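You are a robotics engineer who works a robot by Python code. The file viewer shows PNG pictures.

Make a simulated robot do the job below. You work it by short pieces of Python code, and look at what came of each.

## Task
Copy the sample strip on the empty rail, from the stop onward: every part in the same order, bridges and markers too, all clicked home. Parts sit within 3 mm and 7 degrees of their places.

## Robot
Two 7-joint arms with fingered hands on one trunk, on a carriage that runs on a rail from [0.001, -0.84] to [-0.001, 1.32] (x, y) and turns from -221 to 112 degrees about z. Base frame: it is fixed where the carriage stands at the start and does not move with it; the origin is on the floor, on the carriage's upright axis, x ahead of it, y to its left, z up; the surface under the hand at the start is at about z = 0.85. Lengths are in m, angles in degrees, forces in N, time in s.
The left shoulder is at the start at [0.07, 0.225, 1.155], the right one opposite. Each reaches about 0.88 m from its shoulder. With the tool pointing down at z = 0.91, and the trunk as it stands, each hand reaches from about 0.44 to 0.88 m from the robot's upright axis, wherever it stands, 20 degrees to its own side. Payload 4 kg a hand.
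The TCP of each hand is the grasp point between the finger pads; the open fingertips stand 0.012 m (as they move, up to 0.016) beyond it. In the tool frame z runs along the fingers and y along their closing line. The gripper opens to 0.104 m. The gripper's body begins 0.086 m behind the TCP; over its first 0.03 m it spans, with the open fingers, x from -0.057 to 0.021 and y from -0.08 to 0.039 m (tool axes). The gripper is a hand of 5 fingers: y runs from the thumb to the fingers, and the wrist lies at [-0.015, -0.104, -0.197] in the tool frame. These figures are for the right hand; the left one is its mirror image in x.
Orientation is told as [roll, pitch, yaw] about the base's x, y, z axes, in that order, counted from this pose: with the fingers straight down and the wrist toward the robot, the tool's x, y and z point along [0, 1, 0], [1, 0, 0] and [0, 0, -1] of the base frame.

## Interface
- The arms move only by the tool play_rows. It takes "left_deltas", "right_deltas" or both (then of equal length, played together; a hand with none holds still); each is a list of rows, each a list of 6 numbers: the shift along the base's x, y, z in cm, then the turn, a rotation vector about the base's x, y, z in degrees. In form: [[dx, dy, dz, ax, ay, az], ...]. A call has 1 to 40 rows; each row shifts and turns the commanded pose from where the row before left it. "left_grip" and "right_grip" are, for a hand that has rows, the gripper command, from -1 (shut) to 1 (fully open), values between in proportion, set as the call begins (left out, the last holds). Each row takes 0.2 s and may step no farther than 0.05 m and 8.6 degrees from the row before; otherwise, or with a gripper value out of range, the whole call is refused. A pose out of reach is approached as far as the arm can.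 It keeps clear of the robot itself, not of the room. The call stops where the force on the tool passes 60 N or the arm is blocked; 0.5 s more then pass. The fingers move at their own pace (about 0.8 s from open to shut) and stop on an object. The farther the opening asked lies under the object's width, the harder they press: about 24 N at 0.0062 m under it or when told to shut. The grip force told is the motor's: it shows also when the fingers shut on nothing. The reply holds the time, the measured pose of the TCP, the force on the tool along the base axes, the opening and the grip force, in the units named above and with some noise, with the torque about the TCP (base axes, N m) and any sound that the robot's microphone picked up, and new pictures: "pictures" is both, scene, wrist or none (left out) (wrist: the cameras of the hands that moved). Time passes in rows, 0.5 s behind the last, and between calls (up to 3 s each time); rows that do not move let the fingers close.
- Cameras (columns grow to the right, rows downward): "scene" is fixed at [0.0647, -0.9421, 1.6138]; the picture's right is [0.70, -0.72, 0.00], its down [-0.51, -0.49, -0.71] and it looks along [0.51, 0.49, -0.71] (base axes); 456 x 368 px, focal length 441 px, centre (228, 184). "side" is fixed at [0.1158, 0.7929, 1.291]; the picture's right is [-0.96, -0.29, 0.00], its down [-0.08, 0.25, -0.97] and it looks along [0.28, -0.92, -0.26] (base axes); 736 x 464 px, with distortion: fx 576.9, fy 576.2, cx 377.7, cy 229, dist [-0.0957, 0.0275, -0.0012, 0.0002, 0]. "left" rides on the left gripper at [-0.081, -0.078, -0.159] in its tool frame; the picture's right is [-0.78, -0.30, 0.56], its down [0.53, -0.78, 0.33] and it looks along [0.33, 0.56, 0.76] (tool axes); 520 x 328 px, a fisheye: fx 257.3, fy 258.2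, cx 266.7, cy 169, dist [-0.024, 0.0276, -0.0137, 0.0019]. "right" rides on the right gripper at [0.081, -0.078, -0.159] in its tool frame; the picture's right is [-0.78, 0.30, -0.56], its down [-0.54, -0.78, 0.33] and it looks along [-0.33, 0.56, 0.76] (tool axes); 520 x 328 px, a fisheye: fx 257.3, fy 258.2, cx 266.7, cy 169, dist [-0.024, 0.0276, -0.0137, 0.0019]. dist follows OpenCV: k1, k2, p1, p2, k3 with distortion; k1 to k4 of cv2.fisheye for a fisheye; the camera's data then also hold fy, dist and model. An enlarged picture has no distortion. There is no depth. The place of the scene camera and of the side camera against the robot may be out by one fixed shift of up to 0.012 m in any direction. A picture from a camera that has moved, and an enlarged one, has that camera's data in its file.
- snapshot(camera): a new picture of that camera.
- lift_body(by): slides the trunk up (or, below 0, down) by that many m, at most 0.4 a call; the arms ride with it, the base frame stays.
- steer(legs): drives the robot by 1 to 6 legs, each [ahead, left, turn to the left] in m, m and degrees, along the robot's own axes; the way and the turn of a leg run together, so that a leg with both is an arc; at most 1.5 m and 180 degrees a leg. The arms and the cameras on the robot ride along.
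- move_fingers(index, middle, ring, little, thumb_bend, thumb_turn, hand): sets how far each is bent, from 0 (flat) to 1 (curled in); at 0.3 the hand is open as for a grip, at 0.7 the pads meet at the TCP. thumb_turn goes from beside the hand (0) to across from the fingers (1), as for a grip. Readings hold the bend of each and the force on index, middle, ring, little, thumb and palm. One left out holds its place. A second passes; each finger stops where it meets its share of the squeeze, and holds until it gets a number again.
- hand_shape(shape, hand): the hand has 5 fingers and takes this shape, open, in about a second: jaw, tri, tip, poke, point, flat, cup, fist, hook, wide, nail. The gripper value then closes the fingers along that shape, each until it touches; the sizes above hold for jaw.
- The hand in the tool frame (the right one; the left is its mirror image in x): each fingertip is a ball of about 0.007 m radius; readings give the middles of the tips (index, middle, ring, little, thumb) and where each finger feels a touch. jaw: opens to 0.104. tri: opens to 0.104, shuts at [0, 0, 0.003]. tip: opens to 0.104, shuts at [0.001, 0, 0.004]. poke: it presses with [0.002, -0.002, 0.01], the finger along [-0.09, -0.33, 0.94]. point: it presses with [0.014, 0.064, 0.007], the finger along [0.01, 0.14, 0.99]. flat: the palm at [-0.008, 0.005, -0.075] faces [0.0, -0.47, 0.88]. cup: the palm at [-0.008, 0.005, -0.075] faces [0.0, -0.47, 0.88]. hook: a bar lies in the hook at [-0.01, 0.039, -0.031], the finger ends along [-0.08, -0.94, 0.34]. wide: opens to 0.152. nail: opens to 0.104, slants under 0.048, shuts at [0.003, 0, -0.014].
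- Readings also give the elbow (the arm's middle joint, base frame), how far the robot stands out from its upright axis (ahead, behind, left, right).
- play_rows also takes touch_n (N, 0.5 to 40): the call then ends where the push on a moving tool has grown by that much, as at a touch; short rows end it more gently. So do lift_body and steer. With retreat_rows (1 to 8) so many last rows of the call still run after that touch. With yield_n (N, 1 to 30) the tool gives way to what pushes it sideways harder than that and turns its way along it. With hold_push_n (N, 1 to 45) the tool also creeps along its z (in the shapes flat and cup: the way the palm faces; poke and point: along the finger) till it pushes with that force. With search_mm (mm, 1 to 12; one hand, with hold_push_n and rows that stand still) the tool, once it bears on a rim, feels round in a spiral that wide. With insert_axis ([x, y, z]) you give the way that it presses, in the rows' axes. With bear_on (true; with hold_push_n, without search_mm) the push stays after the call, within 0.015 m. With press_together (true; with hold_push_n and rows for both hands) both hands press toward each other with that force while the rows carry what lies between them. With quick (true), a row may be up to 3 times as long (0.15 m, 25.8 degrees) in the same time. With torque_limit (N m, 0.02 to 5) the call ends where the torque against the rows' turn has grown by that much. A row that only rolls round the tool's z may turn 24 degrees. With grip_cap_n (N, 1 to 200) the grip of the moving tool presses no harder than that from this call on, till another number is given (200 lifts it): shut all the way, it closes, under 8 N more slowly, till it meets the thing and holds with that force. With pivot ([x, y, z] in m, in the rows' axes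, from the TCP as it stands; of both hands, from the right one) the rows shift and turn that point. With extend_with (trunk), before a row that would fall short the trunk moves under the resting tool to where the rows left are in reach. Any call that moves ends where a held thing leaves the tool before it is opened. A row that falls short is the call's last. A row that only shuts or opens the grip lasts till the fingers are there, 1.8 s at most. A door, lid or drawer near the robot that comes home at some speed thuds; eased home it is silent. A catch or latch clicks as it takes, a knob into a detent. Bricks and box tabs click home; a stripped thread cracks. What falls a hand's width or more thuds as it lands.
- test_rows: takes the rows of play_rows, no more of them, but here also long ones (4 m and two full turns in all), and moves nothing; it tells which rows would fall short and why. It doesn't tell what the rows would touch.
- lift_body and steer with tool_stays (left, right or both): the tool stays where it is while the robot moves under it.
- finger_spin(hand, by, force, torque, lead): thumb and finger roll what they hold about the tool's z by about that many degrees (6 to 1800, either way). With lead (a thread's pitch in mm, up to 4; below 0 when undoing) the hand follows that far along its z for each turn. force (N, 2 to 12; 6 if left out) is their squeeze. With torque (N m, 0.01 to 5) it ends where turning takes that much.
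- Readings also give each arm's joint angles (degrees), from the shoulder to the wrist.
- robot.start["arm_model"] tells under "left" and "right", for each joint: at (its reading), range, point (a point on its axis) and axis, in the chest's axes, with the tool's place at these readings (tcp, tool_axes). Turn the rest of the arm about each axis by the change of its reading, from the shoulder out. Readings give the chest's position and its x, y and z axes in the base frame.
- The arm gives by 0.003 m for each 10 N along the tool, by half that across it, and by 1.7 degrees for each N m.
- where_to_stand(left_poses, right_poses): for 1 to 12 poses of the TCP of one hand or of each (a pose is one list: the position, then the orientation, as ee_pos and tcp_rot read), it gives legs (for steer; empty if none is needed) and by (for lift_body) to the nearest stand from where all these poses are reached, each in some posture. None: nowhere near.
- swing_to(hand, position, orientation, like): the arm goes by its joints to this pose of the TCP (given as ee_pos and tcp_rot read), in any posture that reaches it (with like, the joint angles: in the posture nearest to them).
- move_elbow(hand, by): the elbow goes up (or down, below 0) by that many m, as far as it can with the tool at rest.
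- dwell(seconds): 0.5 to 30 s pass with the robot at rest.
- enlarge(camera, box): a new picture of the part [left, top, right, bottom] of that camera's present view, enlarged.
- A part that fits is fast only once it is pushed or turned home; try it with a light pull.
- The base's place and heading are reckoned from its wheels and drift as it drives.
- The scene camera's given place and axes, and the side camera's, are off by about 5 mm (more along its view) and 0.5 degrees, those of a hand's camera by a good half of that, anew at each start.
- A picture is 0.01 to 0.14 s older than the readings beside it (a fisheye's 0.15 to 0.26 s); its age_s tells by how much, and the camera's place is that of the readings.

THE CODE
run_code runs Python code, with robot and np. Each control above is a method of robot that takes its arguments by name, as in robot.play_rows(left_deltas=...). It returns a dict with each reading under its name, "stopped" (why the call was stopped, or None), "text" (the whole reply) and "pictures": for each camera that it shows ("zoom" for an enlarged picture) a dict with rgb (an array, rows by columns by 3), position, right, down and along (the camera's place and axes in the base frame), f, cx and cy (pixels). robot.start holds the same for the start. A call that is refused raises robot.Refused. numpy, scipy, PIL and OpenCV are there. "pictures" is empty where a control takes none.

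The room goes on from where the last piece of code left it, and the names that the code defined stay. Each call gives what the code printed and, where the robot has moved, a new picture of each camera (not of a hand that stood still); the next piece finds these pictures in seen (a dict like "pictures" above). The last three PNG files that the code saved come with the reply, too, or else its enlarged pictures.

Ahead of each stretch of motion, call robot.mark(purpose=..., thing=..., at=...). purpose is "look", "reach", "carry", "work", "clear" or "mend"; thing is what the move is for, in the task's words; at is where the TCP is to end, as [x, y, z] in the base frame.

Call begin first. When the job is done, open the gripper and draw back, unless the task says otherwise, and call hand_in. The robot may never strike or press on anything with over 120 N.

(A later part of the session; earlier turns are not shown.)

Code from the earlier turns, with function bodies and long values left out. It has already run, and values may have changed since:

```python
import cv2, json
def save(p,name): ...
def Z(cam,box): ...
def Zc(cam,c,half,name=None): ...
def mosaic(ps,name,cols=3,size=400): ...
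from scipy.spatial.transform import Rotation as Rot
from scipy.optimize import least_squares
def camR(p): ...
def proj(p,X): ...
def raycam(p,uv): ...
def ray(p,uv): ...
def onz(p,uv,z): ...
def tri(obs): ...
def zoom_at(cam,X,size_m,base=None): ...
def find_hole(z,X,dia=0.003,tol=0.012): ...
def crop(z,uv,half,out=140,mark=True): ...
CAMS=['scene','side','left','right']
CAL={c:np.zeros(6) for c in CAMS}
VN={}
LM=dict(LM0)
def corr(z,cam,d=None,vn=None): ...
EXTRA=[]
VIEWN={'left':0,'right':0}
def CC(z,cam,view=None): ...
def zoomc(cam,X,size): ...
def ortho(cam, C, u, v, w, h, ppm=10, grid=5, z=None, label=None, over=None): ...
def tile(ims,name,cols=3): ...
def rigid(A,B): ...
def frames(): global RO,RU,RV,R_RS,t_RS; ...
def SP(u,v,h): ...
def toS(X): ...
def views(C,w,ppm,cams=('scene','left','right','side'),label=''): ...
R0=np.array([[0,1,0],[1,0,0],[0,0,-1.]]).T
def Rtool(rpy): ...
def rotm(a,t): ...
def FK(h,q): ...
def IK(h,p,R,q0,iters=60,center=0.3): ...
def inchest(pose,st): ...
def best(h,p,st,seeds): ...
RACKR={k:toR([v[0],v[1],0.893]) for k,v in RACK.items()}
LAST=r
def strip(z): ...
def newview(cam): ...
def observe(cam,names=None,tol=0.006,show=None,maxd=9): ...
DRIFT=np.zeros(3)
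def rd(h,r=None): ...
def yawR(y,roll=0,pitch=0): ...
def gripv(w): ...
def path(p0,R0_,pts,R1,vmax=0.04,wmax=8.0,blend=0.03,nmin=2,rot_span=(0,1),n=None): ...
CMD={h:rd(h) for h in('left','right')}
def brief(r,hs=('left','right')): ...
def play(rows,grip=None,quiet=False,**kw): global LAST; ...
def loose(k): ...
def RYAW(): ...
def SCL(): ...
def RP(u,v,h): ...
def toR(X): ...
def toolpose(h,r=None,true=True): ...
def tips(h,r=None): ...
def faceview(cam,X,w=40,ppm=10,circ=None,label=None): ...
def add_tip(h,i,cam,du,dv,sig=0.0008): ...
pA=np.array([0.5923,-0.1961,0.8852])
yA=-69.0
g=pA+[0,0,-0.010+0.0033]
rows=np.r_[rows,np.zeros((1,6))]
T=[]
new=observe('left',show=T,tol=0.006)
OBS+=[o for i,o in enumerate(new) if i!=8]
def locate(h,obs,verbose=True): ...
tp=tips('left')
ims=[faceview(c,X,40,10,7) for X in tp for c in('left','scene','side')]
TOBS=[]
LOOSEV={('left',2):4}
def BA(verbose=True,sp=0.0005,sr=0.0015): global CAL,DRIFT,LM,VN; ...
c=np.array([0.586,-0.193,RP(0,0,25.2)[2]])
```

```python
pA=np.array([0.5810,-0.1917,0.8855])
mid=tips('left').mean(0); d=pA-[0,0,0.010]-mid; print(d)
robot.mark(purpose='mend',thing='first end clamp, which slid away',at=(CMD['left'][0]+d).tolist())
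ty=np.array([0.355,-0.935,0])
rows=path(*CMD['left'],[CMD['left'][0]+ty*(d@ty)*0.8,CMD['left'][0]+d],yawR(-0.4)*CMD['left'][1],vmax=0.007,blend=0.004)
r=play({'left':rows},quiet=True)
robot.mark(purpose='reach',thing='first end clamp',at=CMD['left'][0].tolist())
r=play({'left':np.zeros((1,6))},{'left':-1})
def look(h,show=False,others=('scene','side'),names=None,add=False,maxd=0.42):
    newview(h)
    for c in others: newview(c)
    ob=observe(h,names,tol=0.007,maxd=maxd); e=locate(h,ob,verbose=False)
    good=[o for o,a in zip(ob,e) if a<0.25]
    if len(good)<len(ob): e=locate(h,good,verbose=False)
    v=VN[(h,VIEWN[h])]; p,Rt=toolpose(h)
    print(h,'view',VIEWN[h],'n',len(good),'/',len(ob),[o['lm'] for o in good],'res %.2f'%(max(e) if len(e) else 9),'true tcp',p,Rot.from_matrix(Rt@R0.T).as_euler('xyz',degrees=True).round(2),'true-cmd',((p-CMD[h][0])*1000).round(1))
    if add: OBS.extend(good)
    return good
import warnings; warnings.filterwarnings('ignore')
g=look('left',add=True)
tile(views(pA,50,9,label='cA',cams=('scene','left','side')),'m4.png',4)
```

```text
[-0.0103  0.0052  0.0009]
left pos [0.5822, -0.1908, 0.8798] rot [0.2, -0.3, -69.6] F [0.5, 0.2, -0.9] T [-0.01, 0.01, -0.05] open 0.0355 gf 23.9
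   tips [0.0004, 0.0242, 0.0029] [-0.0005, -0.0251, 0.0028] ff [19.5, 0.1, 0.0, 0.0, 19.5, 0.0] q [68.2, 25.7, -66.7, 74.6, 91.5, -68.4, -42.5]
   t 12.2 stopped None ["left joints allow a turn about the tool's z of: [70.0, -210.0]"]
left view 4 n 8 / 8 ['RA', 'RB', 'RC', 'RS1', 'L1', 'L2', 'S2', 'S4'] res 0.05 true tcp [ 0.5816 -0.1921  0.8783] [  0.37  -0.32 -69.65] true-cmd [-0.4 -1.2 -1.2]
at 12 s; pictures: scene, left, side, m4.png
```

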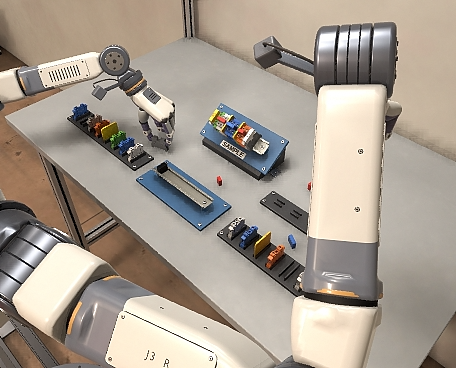

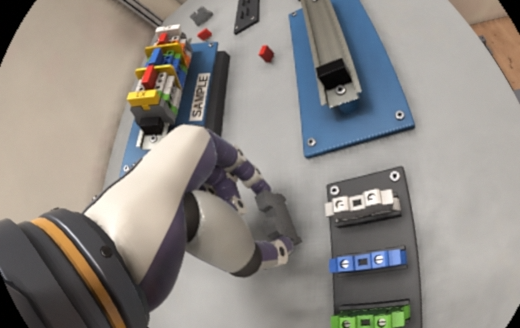

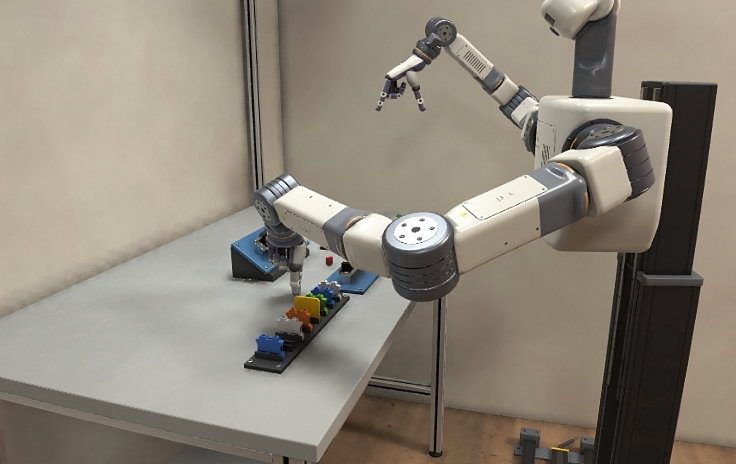

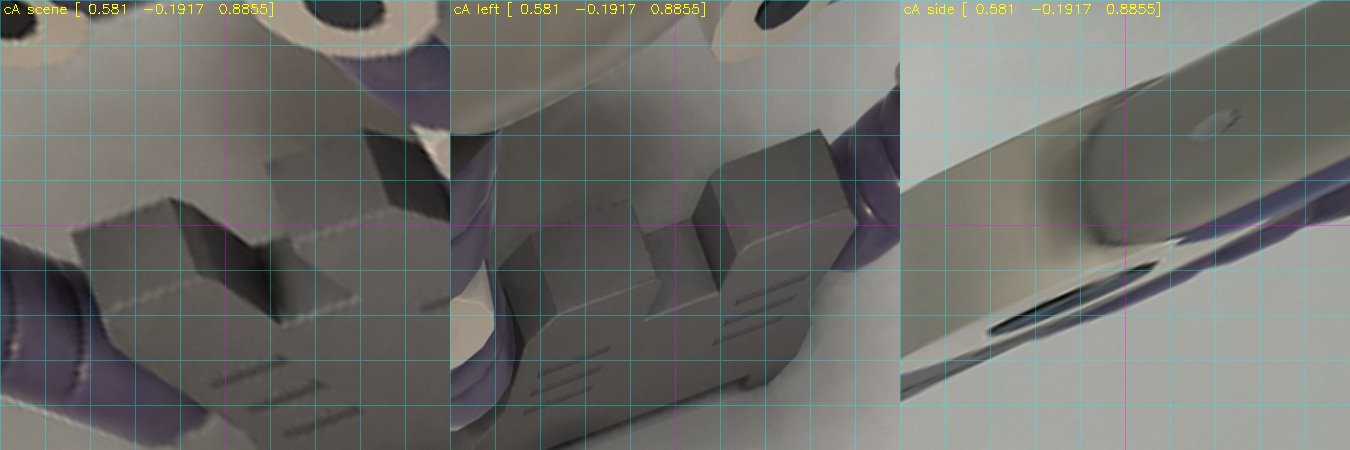

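```python
def yawM(y): return Rot.from_euler('z',y,degrees=True).as_matrix()
HOLD={}
def set_hold(h,P,Rm):
    p,Rt=toolpose(h); HOLD[h]=(Rt.T@(P-p),Rt.T@Rm)
def held(h):
    p,Rt=toolpose(h); return p+Rt@HOLD[h][0],Rt@HOLD[h][1]
def cmd_for_tool(h,pt,Rt_t):
    p,Rt=toolpose(h); return CMD[h][0]+(pt-p),Rot.from_matrix(Rt_t@Rt.T)*CMD[h][1]
def cmd_for_part(h,P,Rm):
    Rt_t=Rm@HOLD[h][1].T; return cmd_for_tool(h,P-Rt_t@HOLD[h][0],Rt_t)
set_hold('left',np.array([0.5816,-0.1926,0.8855]),yawM(-69.9))
TOP=dict(clamp=57.5,block=58.7,plate=67.2)
p1,R1=cmd_for_part('left',RP(-54.0,0,57.5+9),yawM(RYAW()))
p0=CMD['left'][0]
robot.mark(purpose='carry',thing='first end clamp',at=(p1-[0,0,0.009]).tolist())
rows=path(*CMD['left'],[[p0[0],p0[1],0.955],[p1[0],p1[1],0.955],p1],R1,vmax=0.03,blend=0.035,rot_span=(0.1,0.85))
print(len(rows),robot.test_rows(left_deltas=rows.tolist())['text'][:40])
r=play({'left':np.r_[rows,np.zeros((1,6))]})
g=look('left',add=True)
P,Rm=held('left'); print(toR(P),Rot.from_matrix(Rm).as_euler('xyz',degrees=True))
tile([faceview(c,P-[0,0,0.018],80,7) for c in('left','scene','side')],'m4.png',3)
```

```text
16 every row is in reach
left fingertips at
left pos [0.509, -0.3064, 0.9206] rot [0.5, -0.2, 0.4] F [-0.4, 0.5, -1.6] T [-0.03, -0.04, 0.03] open 0.0322 gf 23.8
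   tips [0.0001, 0.0235, 0.0041] [0.0006, -0.0242, 0.0027] ff [22.6, 0.1, 0.0, 0.0, 22.4, 0.1] q [73.6, 16.1, -79.4, 108.3, 40.4, -90.9, 73.1]
   t 15.9 stopped None ["left joints allow a turn about the tool's z of: [220.0, -110.0]"]
left view 5 n 13 / 13 ['RA', 'RB', 'RC', 'RD', 'RS2', 'Q2', 'L1', 'F1', 'F2', 'S1', 'S2', 'S4', 'S6'] res 0.08 true tcp [ 0.508  -0.3081  0.9216] [ 0.59 -0.23  0.33] true-cmd [-2.  -1.6  0.8]
[-53.5546  -1.5508  68.4936] [0.2235 0.0841 0.0861]
at 16 s; pictures: scene, left, side, m4.png
```

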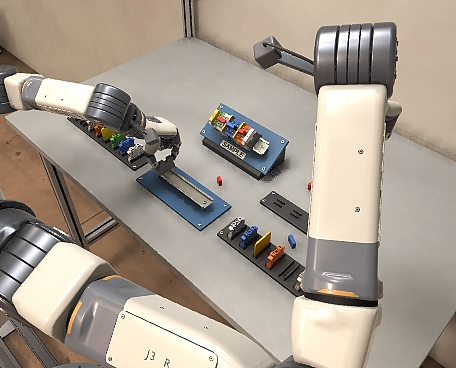

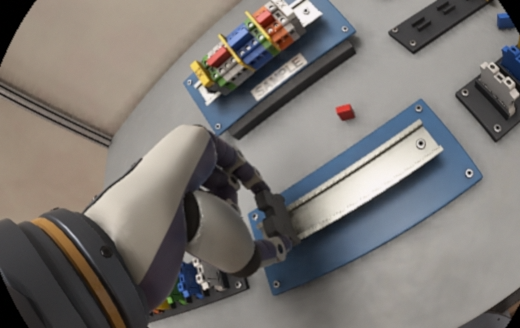

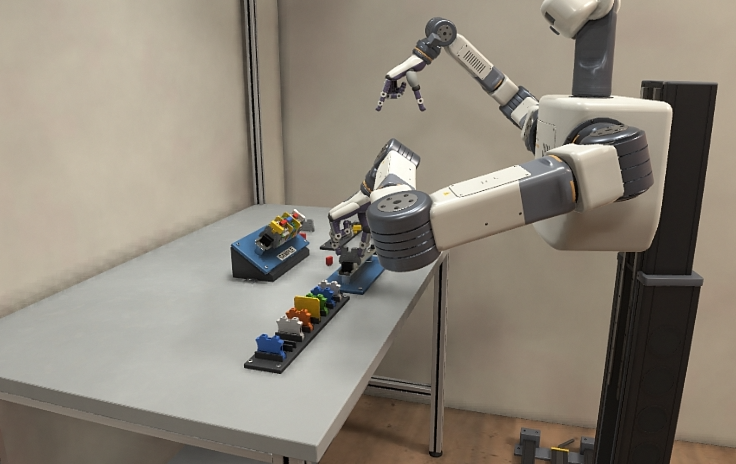

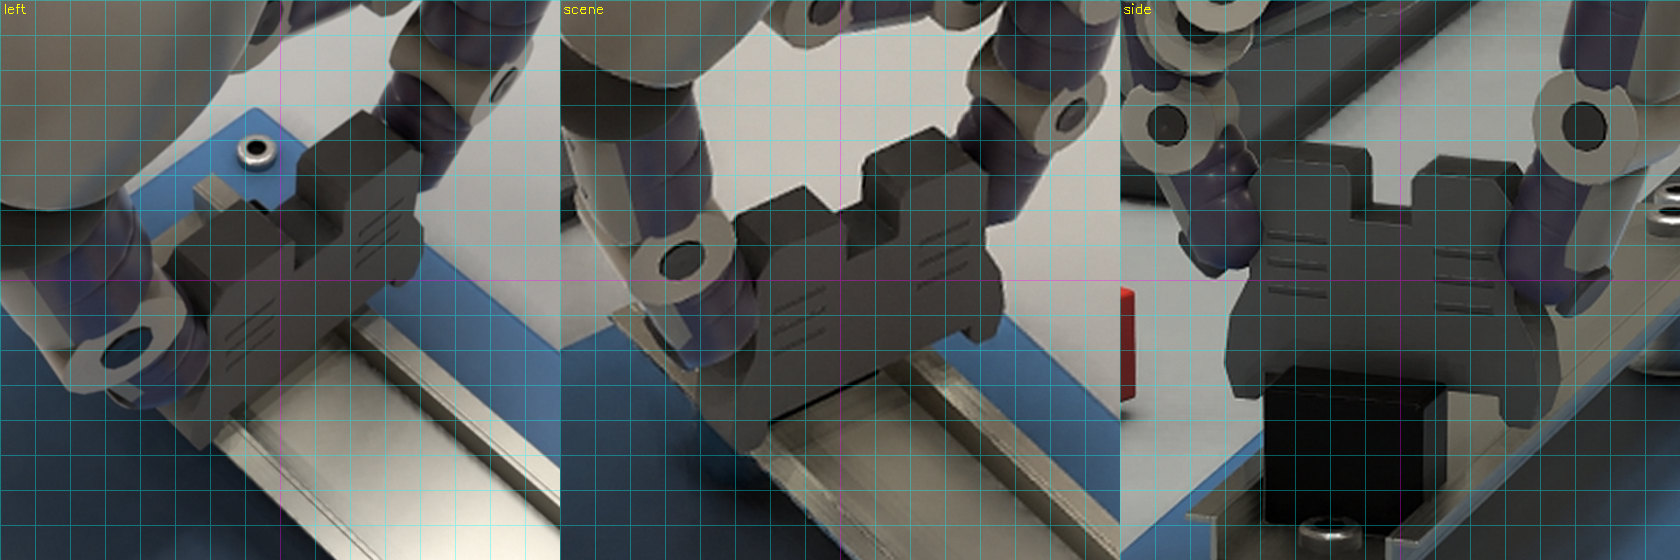

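```python
def sym(half): return [(-a,b) for a,b in half[::-1]]+list(half)
PROF=dict(
 clamp=(sym([(4.6,-8),(4.6,-1.2),(5.6,0),(16.8,0),(20.1,-3.7),(20.1,-18),(23.2,-24.5),(24,-31),(22.5,-36.2),(18.2,-36.2),(17.8,-32)]),9.4),
 block=(sym([(4.7,-4.5),(5.2,-1.5),(6.5,0),(14,0),(15.2,-1.5),(15.5,-5.6),(21.9,-7),(22.3,-8.6),(20.3,-12.5),(19.5,-18),(19.7,-22.5),(21,-27),(23.4,-30),(23.8,-34),(22,-38),(18.2,-38),(17.8,-33.5)]),8.6),
 plate=(sym([(21,0),(24,-3),(24,-44),(22.5,-46.2),(18.2,-46.2),(17.8,-42)]),3.0),
 marker=(sym([(16,0),(16,-12.2),(4,-12.2),(4,-20.2)]),9.0),
 bridge3=(sym([(3.8,0),(3.8,-16)]),24.8),
 bridge2=(sym([(3.8,0),(3.8,-16)]),16.0))
from matplotlib.path import Path as MPath
def model_pts(kind,step=1.0):
    pr,t=PROF[kind]; pr=np.array(pr,float); n=len(pr)
    area=np.sum(pr[:,0]*np.roll(pr[:,1],-1)-np.roll(pr[:,0],-1)*pr[:,1])
    nr=[]
    for i in range(n):
        d=pr[(i+1)%n]-pr[i]; v=np.array([d[1],-d[0]])*np.sign(area); v/=np.linalg.norm(v); nr.append([v[0],0,v[1]])
    nr=np.array(nr); P=[];D=[];N1=[];N2=[]
    def add(a,b,n1,n2):
        a=np.array(a);b=np.array(b); L=np.linalg.norm(b-a); k=max(1,int((L-0.8)/step))
        for f in (np.arange(k)+0.5)/k:
            f=(0.4+f*(L-0.8))/L; P.append(a+f*(b-a)); D.append((b-a)/L); N1.append(n1); N2.append(n2)
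    for i in range(n):
        a,b=pr[i],pr[(i+1)%n]
        for s in(-1,1): add([a[0],s*t/2,a[1]],[b[0],s*t/2,b[1]],nr[i],[0,s,0])
        add([a[0],-t/2,a[1]],[a[0],t/2,a[1]],nr[i],nr[i-1])
    return [np.array(x,float) for x in(P,D,N1,N2)]
def inside(kind,Q):
    pr,t=PROF[kind]; return (np.abs(Q[:,1])<t/2-0.05)&MPath(np.array(pr,float)).contains_points(Q[:,[0,2]],radius=0)
def visible(kind,P,Rm,cam_pos,balls=()):
    Q,D,N1,N2=model_pts(kind); c=Rm.T@(cam_pos-P)*1000/SCL()
    d=c-Q; d/=np.linalg.norm(d,axis=1)[:,None]
    f1=(N1*d).sum(1); f2=(N2*d).sum(1)
    ok=((f1>0.03)|(f2>0.03))&(((N1*N2).sum(1)<0.87)|(f1*f2<0))
    for s in np.arange(0.6,45,0.6): ok&=~inside(kind,Q+d*s)
    W=P+Q@Rm.T*SCL()/1000; dw=d@Rm.T
    for b,rad in balls:
        s=((b-W)*dw).sum(1); ok&=~((s>-0.002)&(np.linalg.norm(b-W-s[:,None]*dw,axis=1)<rad))
    return Q[ok],D[ok]
def finger_balls(h):
    p,Rt=toolpose(h); f=np.array(LAST[h+'_fingertips']); out=[]
    for i,s in((0,1),(4,-1)):
        for k in range(8): out.append((p+Rt@(f[i]+[0,s*(0.002+0.0022*min(k,4)),-0.005*k]),0.0078+0.0003*k))
    return out
def part_zooms(kind,P,Rm,cams):
    pr,t=PROF[kind]; C=P+Rm@[0,0,np.min(np.array(pr)[:,1])/2000]; out={}
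    for c in cams:
        z=zoomc(c,C,0.072 if kind in('clamp','block','plate') else 0.05)
        if z is not None: out[c]=z
    return out
def fit_part(kind,P,Rm,cams,balls=(),sig=(1.5,1.5,1.5,2,2,2),rng=(2.0,1.0,0.5,0.35),name='fit.png',zs=None,verbose=True):
    zs=zs or part_zooms(kind,P,Rm,cams); x=np.zeros(6); sg=np.r_[np.array(sig[:3])/1000,np.radians(sig[3:])]
    def pose(x): return P+Rm@x[:3],Rm@Rot.from_rotvec(x[3:]).as_matrix()
    G={c:cv2.GaussianBlur(np.sqrt(z['rgb'].astype(np.float32)+4),(0,0),1.0) for c,z in zs.items()}
    vis={c:visible(kind,P,Rm,z['position'],balls) for c,z in zs.items()}
    for rg in rng:
        M=[]; Pp,Rr=pose(x)
        for c,z in zs.items():
            Q,D=vis[c]
            if len(Q)<3: continue
            W=Pp+Q@Rr.T*SCL()/1000; uv=proj(z,W); t=proj(z,W+D@Rr.T*1e-3)-uv; ln=np.linalg.norm(t,axis=1); t/=ln[:,None]; n=np.c_[-t[:,1],t[:,0]]
            sc=z['f']/(camR(z)@(Pp-z['position']))[2]/1000
            off=np.linspace(-rg,rg,41)*sc
            def samp(o): 
                acc=0
                for a in(-0.3*sc,0,0.3*sc):
                    q=(uv[:,None]+t[:,None]*a+n[:,None]*o[None,:,None]).astype(np.float32); acc=acc+cv2.remap(G[c],q[...,0],q[...,1],cv2.INTER_LINEAR,borderMode=cv2.BORDER_REPLICATE)
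                return acc/3
            g=np.linalg.norm(samp(off+1)-samp(off-1),axis=2); k=(np.sqrt(g)*np.exp(-0.5*(off/sc/rg/1.2)**2)).argmax(1); gm=g[np.arange(len(k)),k]
            ok=(gm>0.25)&(k>0)&(k<40)&(ln>0.3*sc)
            M.append((c,z,Q[ok],n[ok],uv[ok]+n[ok]*off[k[ok]][:,None],sc,np.minimum(1,gm[ok]/1.0)))
        def res(x):
            Pp,Rr=pose(x)
            return np.concatenate([((np.atleast_2d(proj(z,Pp+Q@Rr.T*SCL()/1000))-m)*n).sum(1)/sc*np.sqrt(w)/0.3 for c,z,Q,n,m,sc,w in M if len(Q)]+[x/sg])
        x=least_squares(res,x,x_scale=sg,loss='cauchy',f_scale=max(rg/0.3/3,0.5)).x
    Pp,Rr=pose(x); ims=[]; st={}
    for c,z,Q,n,m,sc,w in M:
        e=np.abs(((np.atleast_2d(proj(z,Pp+Q@Rr.T*SCL()/1000))-m)*n).sum(1)/sc) if len(Q) else np.zeros(0); st[c]=(int((e<0.2).sum()),len(vis[c][0]))
        k=600/max(z['rgb'].shape[:2]); im=(255*(cv2.resize(z['rgb'],None,fx=k,fy=k,interpolation=cv2.INTER_CUBIC)/255.)**0.7).astype(np.uint8)
        for q in np.atleast_2d(proj(z,Pp+vis[c][0]@Rr.T*SCL()/1000)): cv2.circle(im,tuple(np.round(((q+0.5)*k-0.5)*8).astype(int)),8,(255,0,255),-1,cv2.LINE_AA,3)
        cv2.putText(im,c,(3,13),0,0.5,(255,255,0),1); ims.append(im)
    if name and ims: tile(ims,name,3)
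    if verbose: print(kind,'fit: change',(x[:3]*1000).round(2),np.degrees(x[3:]).round(2),'rail uvh',toR(Pp).round(2),'rpy',(Rot.from_matrix(yawM(-RYAW())@Rr).as_euler('xyz',degrees=True)).round(2),st)
    return Pp,Rr
P2,R2=fit_part('clamp',P,Rm,('left','scene','side'),finger_balls('left'))
```

```text
Traceback (most recent call last):
  File "code36", line 10, in <module>
    from matplotlib.path import Path as MPath
ModuleNotFoundError: No module named 'matplotlib'
at 16 s; pictures: none, as the robot has not moved
```

```python
def model_pts(kind,step=1.0):
    pr,t=PROF[kind]; pr=np.array(pr,float); n=len(pr)
    area=np.sum(pr[:,0]*np.roll(pr[:,1],-1)-np.roll(pr[:,0],-1)*pr[:,1])
    nr=[]
    for i in range(n):
        d=pr[(i+1)%n]-pr[i]; v=np.array([d[1],-d[0]])*np.sign(area); v/=np.linalg.norm(v); nr.append([v[0],0,v[1]])
    nr=np.array(nr); P=[];D=[];N1=[];N2=[]
    def add(a,b,n1,n2):
        a=np.array(a);b=np.array(b); L=np.linalg.norm(b-a); k=max(1,int((L-0.8)/step))
        for f in (np.arange(k)+0.5)/k:
            f=(0.4+f*(L-0.8))/L; P.append(a+f*(b-a)); D.append((b-a)/L); N1.append(n1); N2.append(n2)
    for i in range(n):
        a,b=pr[i],pr[(i+1)%n]
        for s in(-1,1): add([a[0],s*t/2,a[1]],[b[0],s*t/2,b[1]],nr[i],[0,s,0])
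        add([a[0],-t/2,a[1]],[a[0],t/2,a[1]],nr[i],nr[i-1])
    return [np.array(x,float) for x in(P,D,N1,N2)]
def inside(kind,Q):
    pr,t=PROF[kind]; x,y=Q[:,0],Q[:,2]; c=np.zeros(len(Q),bool)
    for (a,b),(e,f) in zip(pr,pr[1:]+pr[:1]):
        if b!=f: c^=((b>y)!=(f>y))&(x<(e-a)*(y-b)/(f-b)+a)
    return (np.abs(Q[:,1])<t/2-0.01)&c
def visible(kind,P,Rm,cam_pos,balls=()):
    Q,D,N1,N2=model_pts(kind); c=Rm.T@(cam_pos-P)*1000/SCL()
    d=c-Q; d/=np.linalg.norm(d,axis=1)[:,None]
    f1=(N1*d).sum(1); f2=(N2*d).sum(1)
    ok=((f1>0.03)|(f2>0.03))&(((N1*N2).sum(1)<0.87)|(f1*f2<0))
    for s in np.arange(0.6,45,0.6): ok&=~inside(kind,Q+0.02*(N1+N2)+d*s)
    W=P+Q@Rm.T*SCL()/1000; dw=d@Rm.T
    for b,rad in balls:
        s=((b-W)*dw).sum(1); ok&=~((s>-0.002)&(np.linalg.norm(b-W-s[:,None]*dw,axis=1)<rad))
    return Q[ok],D[ok]
def finger_balls(h):
    p,Rt=toolpose(h); f=np.array(LAST[h+'_fingertips']); out=[]
    for i,s in((0,1),(4,-1)):
        for k in range(8): out.append((p+Rt@(f[i]+[0,s*(0.002+0.0022*min(k,4)),-0.005*k]),0.0078+0.0003*k))
    return out
def part_zooms(kind,P,Rm,cams):
    pr,t=PROF[kind]; C=P+Rm@[0,0,np.min(np.array(pr)[:,1])/2000]; out={}
    for c in cams:
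        z=zoomc(c,C,0.072 if kind in('clamp','block','plate') else 0.05)
        if z is not None: out[c]=z
    return out
def fit_part(kind,P,Rm,cams,balls=(),sig=(1.5,1.5,1.5,2,2,2),rng=(2.0,1.0,0.5,0.35),name='fit.png',zs=None,verbose=True):
    zs=zs or part_zooms(kind,P,Rm,cams); x=np.zeros(6); sg=np.r_[np.array(sig[:3])/1000,np.radians(sig[3:])]; K=SCL()/1000
    def pose(x): return P+Rm@x[:3],Rm@Rot.from_rotvec(x[3:]).as_matrix()
    G={c:cv2.GaussianBlur(np.sqrt(z['rgb'].astype(np.float32)+4),(0,0),1.0) for c,z in zs.items()}
    vis={c:visible(kind,P,Rm,z['position'],balls) for c,z in zs.items()}
    for rg in rng:
        M=[]; Pp,Rr=pose(x)
        for c,z in zs.items():
            Q,D=vis[c]
            if len(Q)<3: continue
            W=Pp+Q@Rr.T*K; uv=proj(z,W); t=proj(z,W+D@Rr.T*1e-3)-uv; ln=np.linalg.norm(t,axis=1); t/=ln[:,None]; n=np.c_[-t[:,1],t[:,0]]
            sc=z['f']/(camR(z)@(Pp-z['position']))[2]/1000
            off=np.linspace(-rg,rg,41)*sc
            def samp(o): 
                acc=0
                for a in(-0.3*sc,0,0.3*sc):
                    q=(uv[:,None]+t[:,None]*a+n[:,None]*o[None,:,None]).astype(np.float32); acc=acc+cv2.remap(G[c],q[...,0],q[...,1],cv2.INTER_LINEAR,borderMode=cv2.BORDER_REPLICATE)
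                return acc/3
            g=np.linalg.norm(samp(off+1)-samp(off-1),axis=2); k=(np.sqrt(g)*np.exp(-0.5*(off/sc/rg/1.2)**2)).argmax(1); gm=g[np.arange(len(k)),k]
            ok=(gm>0.25)&(k>0)&(k<40)&(ln>0.3*sc)
            M.append((c,z,Q[ok],n[ok],uv[ok]+n[ok]*off[k[ok]][:,None],sc,np.minimum(1,gm[ok]/1.0)))
        def res(x):
            Pp,Rr=pose(x)
            return np.concatenate([((np.atleast_2d(proj(z,Pp+Q@Rr.T*K))-m)*n).sum(1)/sc*np.sqrt(w)/0.3 for c,z,Q,n,m,sc,w in M if len(Q)]+[x/sg])
        x=least_squares(res,x,x_scale=sg,loss='cauchy',f_scale=max(rg/0.3/3,0.5)).x
    Pp,Rr=pose(x); ims=[]; st={}
    for c,z,Q,n,m,sc,w in M:
        e=np.abs(((np.atleast_2d(proj(z,Pp+Q@Rr.T*K))-m)*n).sum(1)/sc) if len(Q) else np.zeros(0); st[c]=(int((e<0.2).sum()),len(vis[c][0]))
        k=600/max(z['rgb'].shape[:2]); im=(255*(cv2.resize(z['rgb'],None,fx=k,fy=k,interpolation=cv2.INTER_CUBIC)/255.)**0.7).astype(np.uint8)
        for q in np.atleast_2d(proj(z,Pp+vis[c][0]@Rr.T*K)): cv2.circle(im,tuple(int(a) for a in np.round(((q+0.5)*k-0.5)*8)),8,(255,0,255),-1,cv2.LINE_AA,3)
        cv2.putText(im,c,(3,13),0,0.5,(255,255,0),1); ims.append(im)
    if name and ims: tile(ims,name,3)
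    if verbose: print(kind,'fit: change',(x[:3]*1000).round(2),np.degrees(x[3:]).round(2),'rail uvh',toR(Pp).round(2),'rpy',(Rot.from_matrix(yawM(-RYAW())@Rr).as_euler('xyz',degrees=True)).round(2),st)
    return Pp,Rr
P2,R2=fit_part('clamp',P,Rm,('left','scene','side'),finger_balls('left'))
_=fit_part('clamp',P,Rm,('left',),finger_balls('left'),name=None)
_=fit_part('block',RP(*RACKR['Q1']),yawM(RYAW()),('left','scene','right'),name='fit2.png')
_=fit_part('plate',RP(RACKR['Q2'][0],0,RACKR['Q2'][2]+8.5),yawM(RYAW()),('scene','right','side'),name='fit3.png')
print(RACKR)
```

```text
clamp fit: change [ 1.58 -1.16 -0.57] [0.7  0.26 0.19] rail uvh [-52.4    0.02  67.92] rpy [0.92 0.34 0.05] {'left': (102, 267), 'scene': (267, 282), 'side': (224, 269)}
clamp fit: change [ 1.39 -1.45  1.8 ] [0.81 0.3  0.24] rail uvh [-52.1   -0.17  70.28] rpy [1.03 0.38 0.1 ] {'left': (240, 267)}
block fit: change [ 0.17 -0.28 -0.07] [0.66 0.21 0.16] rail uvh [214.35   0.17  35.15] rpy [0.66 0.21 0.17] {'left': (145, 300), 'scene': (262, 311), 'right': (230, 292)}
plate fit: change [-0.33 -0.33  0.21] [0.01 0.05 0.05] rail uvh [250.6   -0.33  43.94] rpy [0.01 0.05 0.05] {'scene': (259, 273), 'right': (139, 272), 'side': (7, 275)}
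{'L0': array([-175.1368,    0.    ,   35.2262]), 'L1': array([-211.137 ,    0.    ,   35.2262]), 'L2': array([-247.1371,    0.    ,   35.2262]), 'L3': array([-283.4372,    0.    ,   35.2262]), 'L4': array([-319.8373,    0.    ,   35.2262]), 'L5': array([-356.0374,    0.    ,   35.2262]), 'L7': array([-428.4377,    0.    ,   35.2262]), 'Q0': array([177.8675,   0.    ,  35.2262]), 'Q1': array([214.0676,   0.    ,  35.2262]), 'Q2': array([250.2681,   0.    ,  35.2262]), 'Q3': array([286.4682,   0.    ,  35.2262]), 'Q5': array([358.8688,   0.    ,  35.2262]), 'Q6': array([395.0689,   0.    ,  35.2262])}
at 16 s; pictures: fit.png, fit2.png, fit3.png
```

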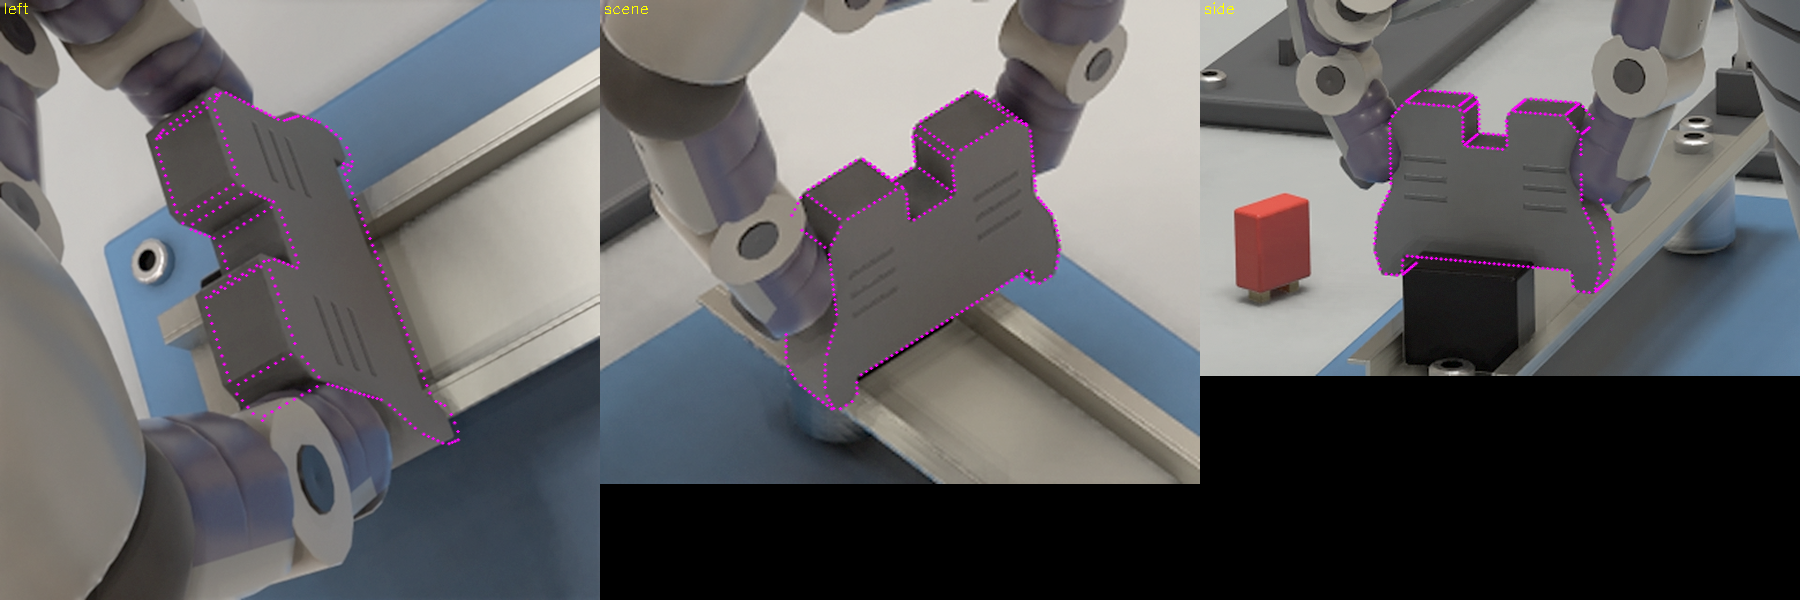

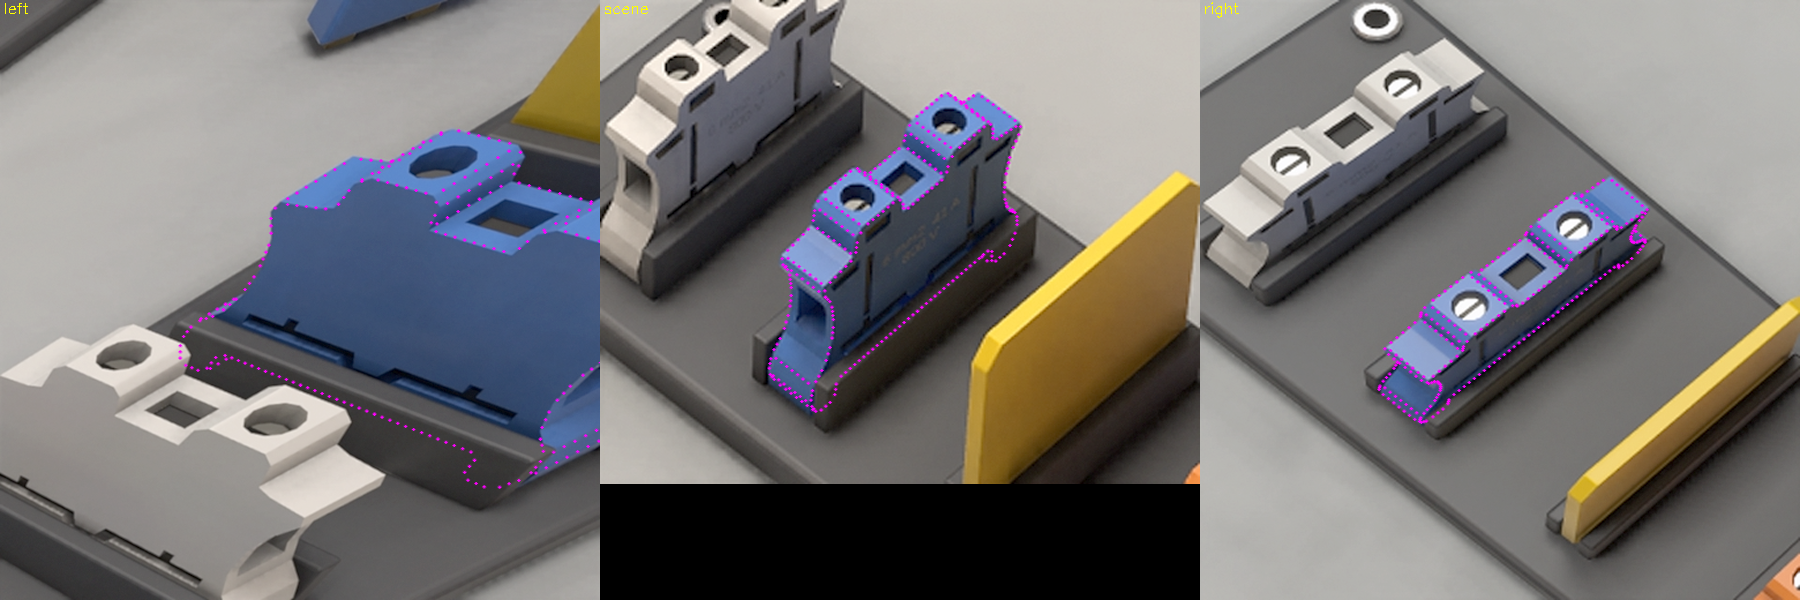

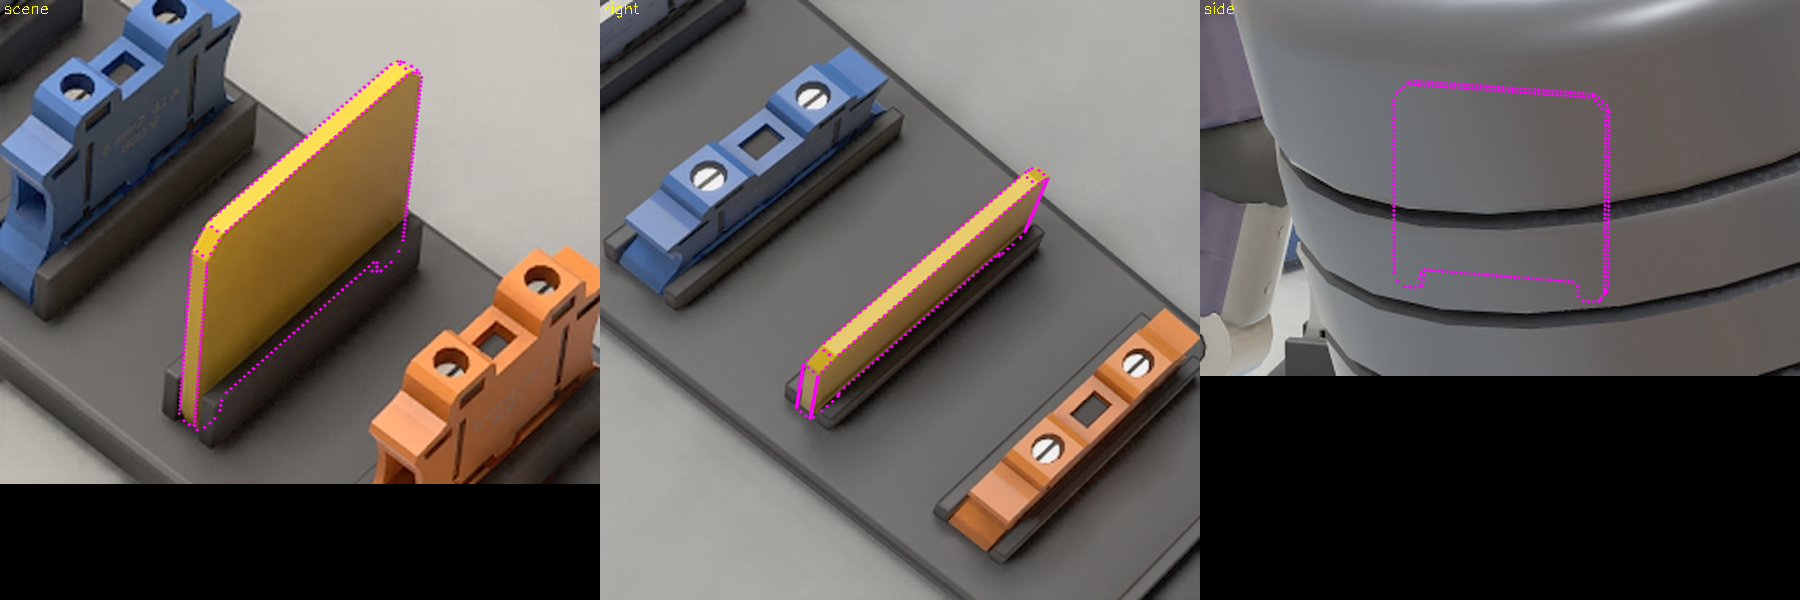

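```python
RACKR['Q2'][2]=RACKR['L3'][2]=43.9
P2,R2=fit_part('clamp',P2,R2,('scene','side'),finger_balls('left'),name=None)
def shift_rows(h,Pnow,Rnow,wps,Rt,**kw):
    # rows that take the held part (now at Pnow,Rnow) through the waypoints; the turn is about the part's origin
    p,_=toolpose(h); Q=Rt@Rnow.T; off=Q@(p-Pnow)
    pts=[CMD[h][0]+(w+off-p) for w in wps]
    return path(*CMD[h],pts,Rot.from_matrix(Q)*CMD[h][1],**kw)
robot.mark(purpose='carry',thing='first end clamp',at=(toolpose('left')[0]+RP(-57.2,0,57.5)-P2).tolist())
rows=shift_rows('left',P2,R2,[RP(-57.2,0,65),RP(-57.2,0,57.0)],yawM(RYAW()),vmax=0.003,blend=0.002,rot_span=(0,0.4))
print(rows.round(2))
r=play({'left':np.r_[rows,np.zeros((2,6))]},touch_n=4)
g=look('left',add=True)
P3,R3=fit_part('clamp',RP(-57.2,0,59.5),yawM(RYAW()),('scene','side'),finger_balls('left'),rng=(3,2,1,0.5,0.35),sig=(1,1,3,2,2,2))
_=fit_part('clamp',P3,R3,('left',),finger_balls('left'),name=None)
```

```text
clamp fit: change [-0.01 -0.03 -0.01] [ 0.13 -0.    0.09] rail uvh [-52.37   0.02  67.91] rpy [1.05 0.34 0.13] {'scene': (260, 283), 'side': (223, 277)}
[[ 0.    0.1  -0.06 -0.22 -0.07 -0.03]
 [ 0.    0.23 -0.14 -0.53 -0.17 -0.06]
 [ 0.    0.15 -0.23 -0.3  -0.1  -0.04]
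 [ 0.    0.   -0.28 -0.   -0.   -0.  ]
 [ 0.    0.   -0.27 -0.   -0.   -0.  ]
 [ 0.    0.   -0.11 -0.   -0.   -0.  ]]
left pos [0.5099, -0.3018, 0.9103] rot [-0.8, -0.4, 0.6] F [-0.2, -0.4, 1.3] T [-0.02, -0.01, -0.01] open 0.0322 gf 24.0
   tips [0.0001, 0.0235, 0.0041] [0.0006, -0.0242, 0.0027] ff [22.5, 0.0, 0.1, 0.1, 22.9, 0.0] q [71.9, 17.6, -79.6, 108.9, 39.0, -88.9, 73.5]
   t 17.6 stopped None ["left joints allow a turn about the tool's z of: [220.0, -110.0]"]
left view 6 n 13 / 13 ['RA', 'RB', 'RC', 'RD', 'RS2', 'Q2', 'L1', 'F1', 'F2', 'S1', 'S2', 'S4', 'S6'] res 0.04 true tcp [ 0.5082 -0.3032  0.908 ] [-0.66 -0.45  0.49] true-cmd [-1.8 -1.5 -1.8]
clamp fit: change [ 0.37 -0.2  -2.26] [ 0.05 -0.01  0.1 ] rail uvh [-57.     0.36  57.24] rpy [ 0.05 -0.01  0.1 ] {'scene': (257, 287), 'side': (209, 271)}
clamp fit: change [-0.1  -0.02  0.31] [-0.18  0.43  0.15] rail uvh [-56.99   0.26  57.55] rpy [-0.13  0.43  0.25] {'left': (213, 273)}
at 18 s; pictures: scene, left, side, fit.png
```

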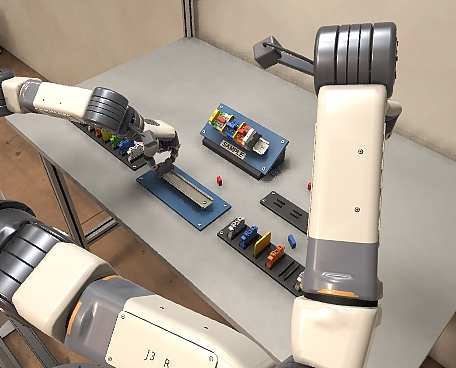

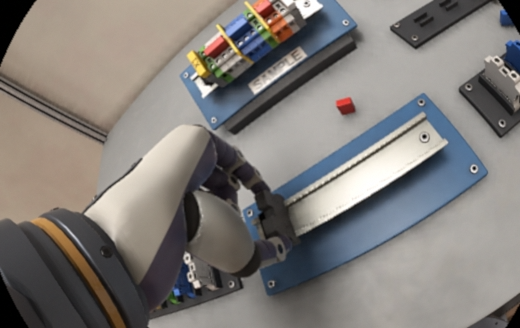

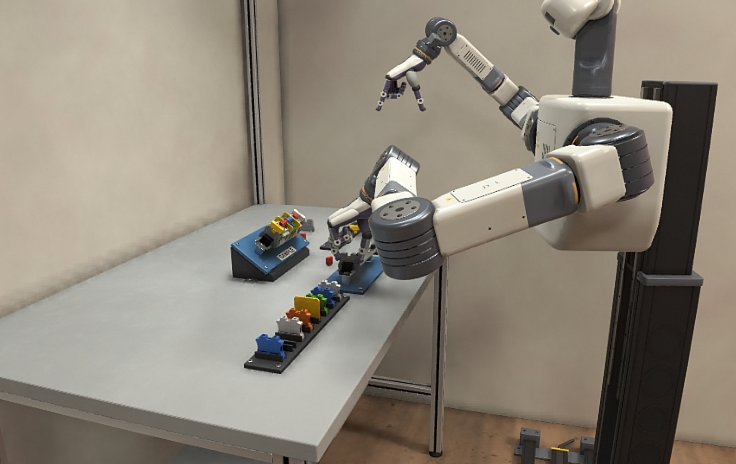

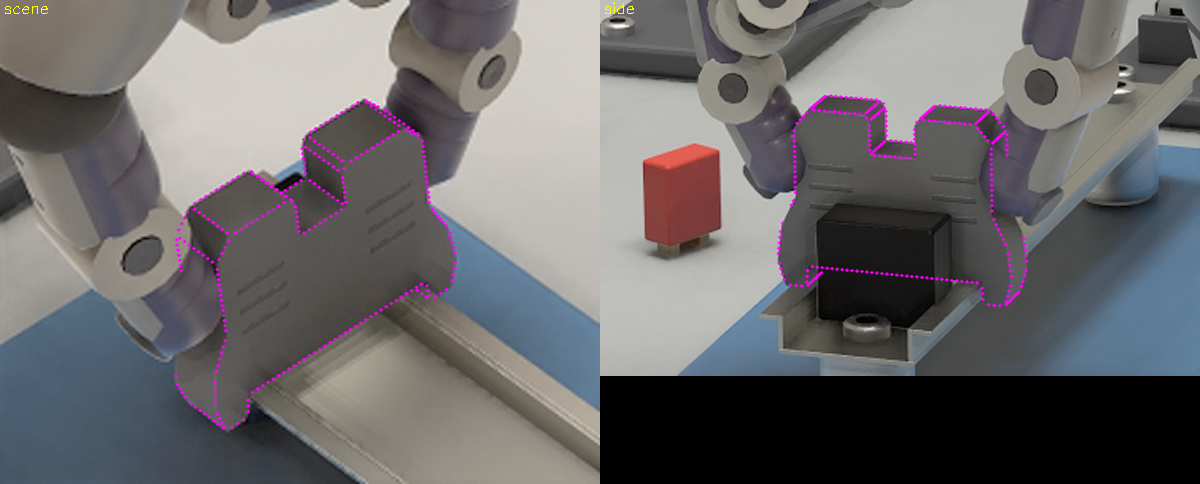

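```python
robot.mark(purpose='work',thing='click the first end clamp home',at=toolpose('left')[0].tolist())
r=play({'left':[[0,0,-0.125,0,0,0]]*4+[[0]*6]*2},touch_n=20)
g=look('left')
P3,R3=fit_part('clamp',P3,R3,('scene','side'),finger_balls('left'))
print(r['text'])
```

```text
left pos [0.5096, -0.3013, 0.9093] rot [-0.9, -0.8, 0.8] F [-1.8, -0.2, 9.2] T [-0.05, 0.0, 0.03] open 0.0322 gf 24.3
   tips [0.0001, 0.0235, 0.0041] [0.0006, -0.0245, 0.0029] ff [22.6, 0.0, 0.0, 0.0, 24.2, 0.0] q [71.7, 17.6, -79.6, 108.9, 38.7, -88.7, 73.5]
   t 19.0 stopped None ["left joints allow a turn about the tool's z of: [220.0, -110.0]", 'heard: snap']
left view 7 n 13 / 13 ['RA', 'RB', 'RC', 'RD', 'RS2', 'Q2', 'L1', 'F1', 'F2', 'S1', 'S2', 'S4', 'S6'] res 0.05 true tcp [ 0.5083 -0.3019  0.9071] [-0.64 -0.86  0.65] true-cmd [-1.7 -0.2  2.3]
clamp fit: change [-0.31 -0.12  0.09] [ 0.04 -0.01 -0.03] rail uvh [-56.88   0.06  57.33] rpy [ 0.09 -0.02  0.07] {'scene': (247, 290), 'side': (203, 267)}
time: 19.0
left_ee_pos: [0.5096, -0.3013, 0.9093]
left_tcp_rot: [-0.9, -0.8, 0.8]
left_ft_force: [-1.8, -0.2, 9.2]
left_mean force: [-2.16, -0.52, 8.77]
left_torque: [-0.05, 0.0, 0.03]
left_opening: 0.0322
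left_gripper_force: 24.3
left_shape: tip
left_bend: [0.57, 1.0, 1.0, 1.0, 0.57, 1.0]
left_finger forces: [22.6, 0.0, 0.0, 0.0, 24.2, 0.0]
left_fingertips: [[0.0001, 0.0235, 0.0041], [0.0089, -0.004, -0.0589], [0.0243, -0.0041, -0.0659], [0.0363, -0.0046, -0.0707], [0.0006, -0.0245, 0.0029]]
left_touch: [[-0.0002, 0.0195, 0.0038], -, -, -, [0.0011, -0.0202, 0.0032]]
left_joint angles: [71.7, 17.6, -79.6, 108.9, 38.7, -88.7, 73.5]
left_elbow: [0.3066, 0.017, 1.0577]
right_ee_pos: [0.5119, -0.7295, 1.1957]
right_tcp_rot: [0.0, -0.1, 13.2]
right_ft_force: [0.3, -0.2, 0.5]
right_mean force: [-0.1, -0.1, 0.26]
right_torque: [-0.01, -0.01, 0.02]
right_opening: 0.1039
right_gripper_force: 0.1
right_shape: tip
right_bend: [0.3, 0.93, 0.95, 0.96, 0.3, 0.97]
right_finger forces: [0.1, 0.0, 0.0, 0.0, 0.0, 0.0]
right_fingertips: [[0.001, 0.0577, 0.0013], [-0.0086, -0.0039, -0.0471], [-0.025, -0.0072, -0.0545], [-0.0371, -0.0078, -0.0618], [-0.0001, -0.0602, 0.002]]
right_joint angles: [13.4, 94.1, 28.1, 107.0, 94.9, -93.1, 18.9]
right_elbow: [0.2044, -0.9017, 1.1932]
left joints allow a turn about the tool's z of: [220.0, -110.0]
trunk travel left (down, up): [-0.65, 0.29]
robot x, y, heading: [-0.0006, -0.3703, 13.1]
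stands out: [0.56, 0.278, 1.892, 0.698]
chest position: [-0.0004, -0.3714, 1.1548]
chest axes: [[0.9742, 0.2258, 0.0012], [-0.2258, 0.9742, -0.0001], [-0.0012, -0.0002, 1.0]]
heard: snap
at 19 s; pictures: scene, side, fit.png
```

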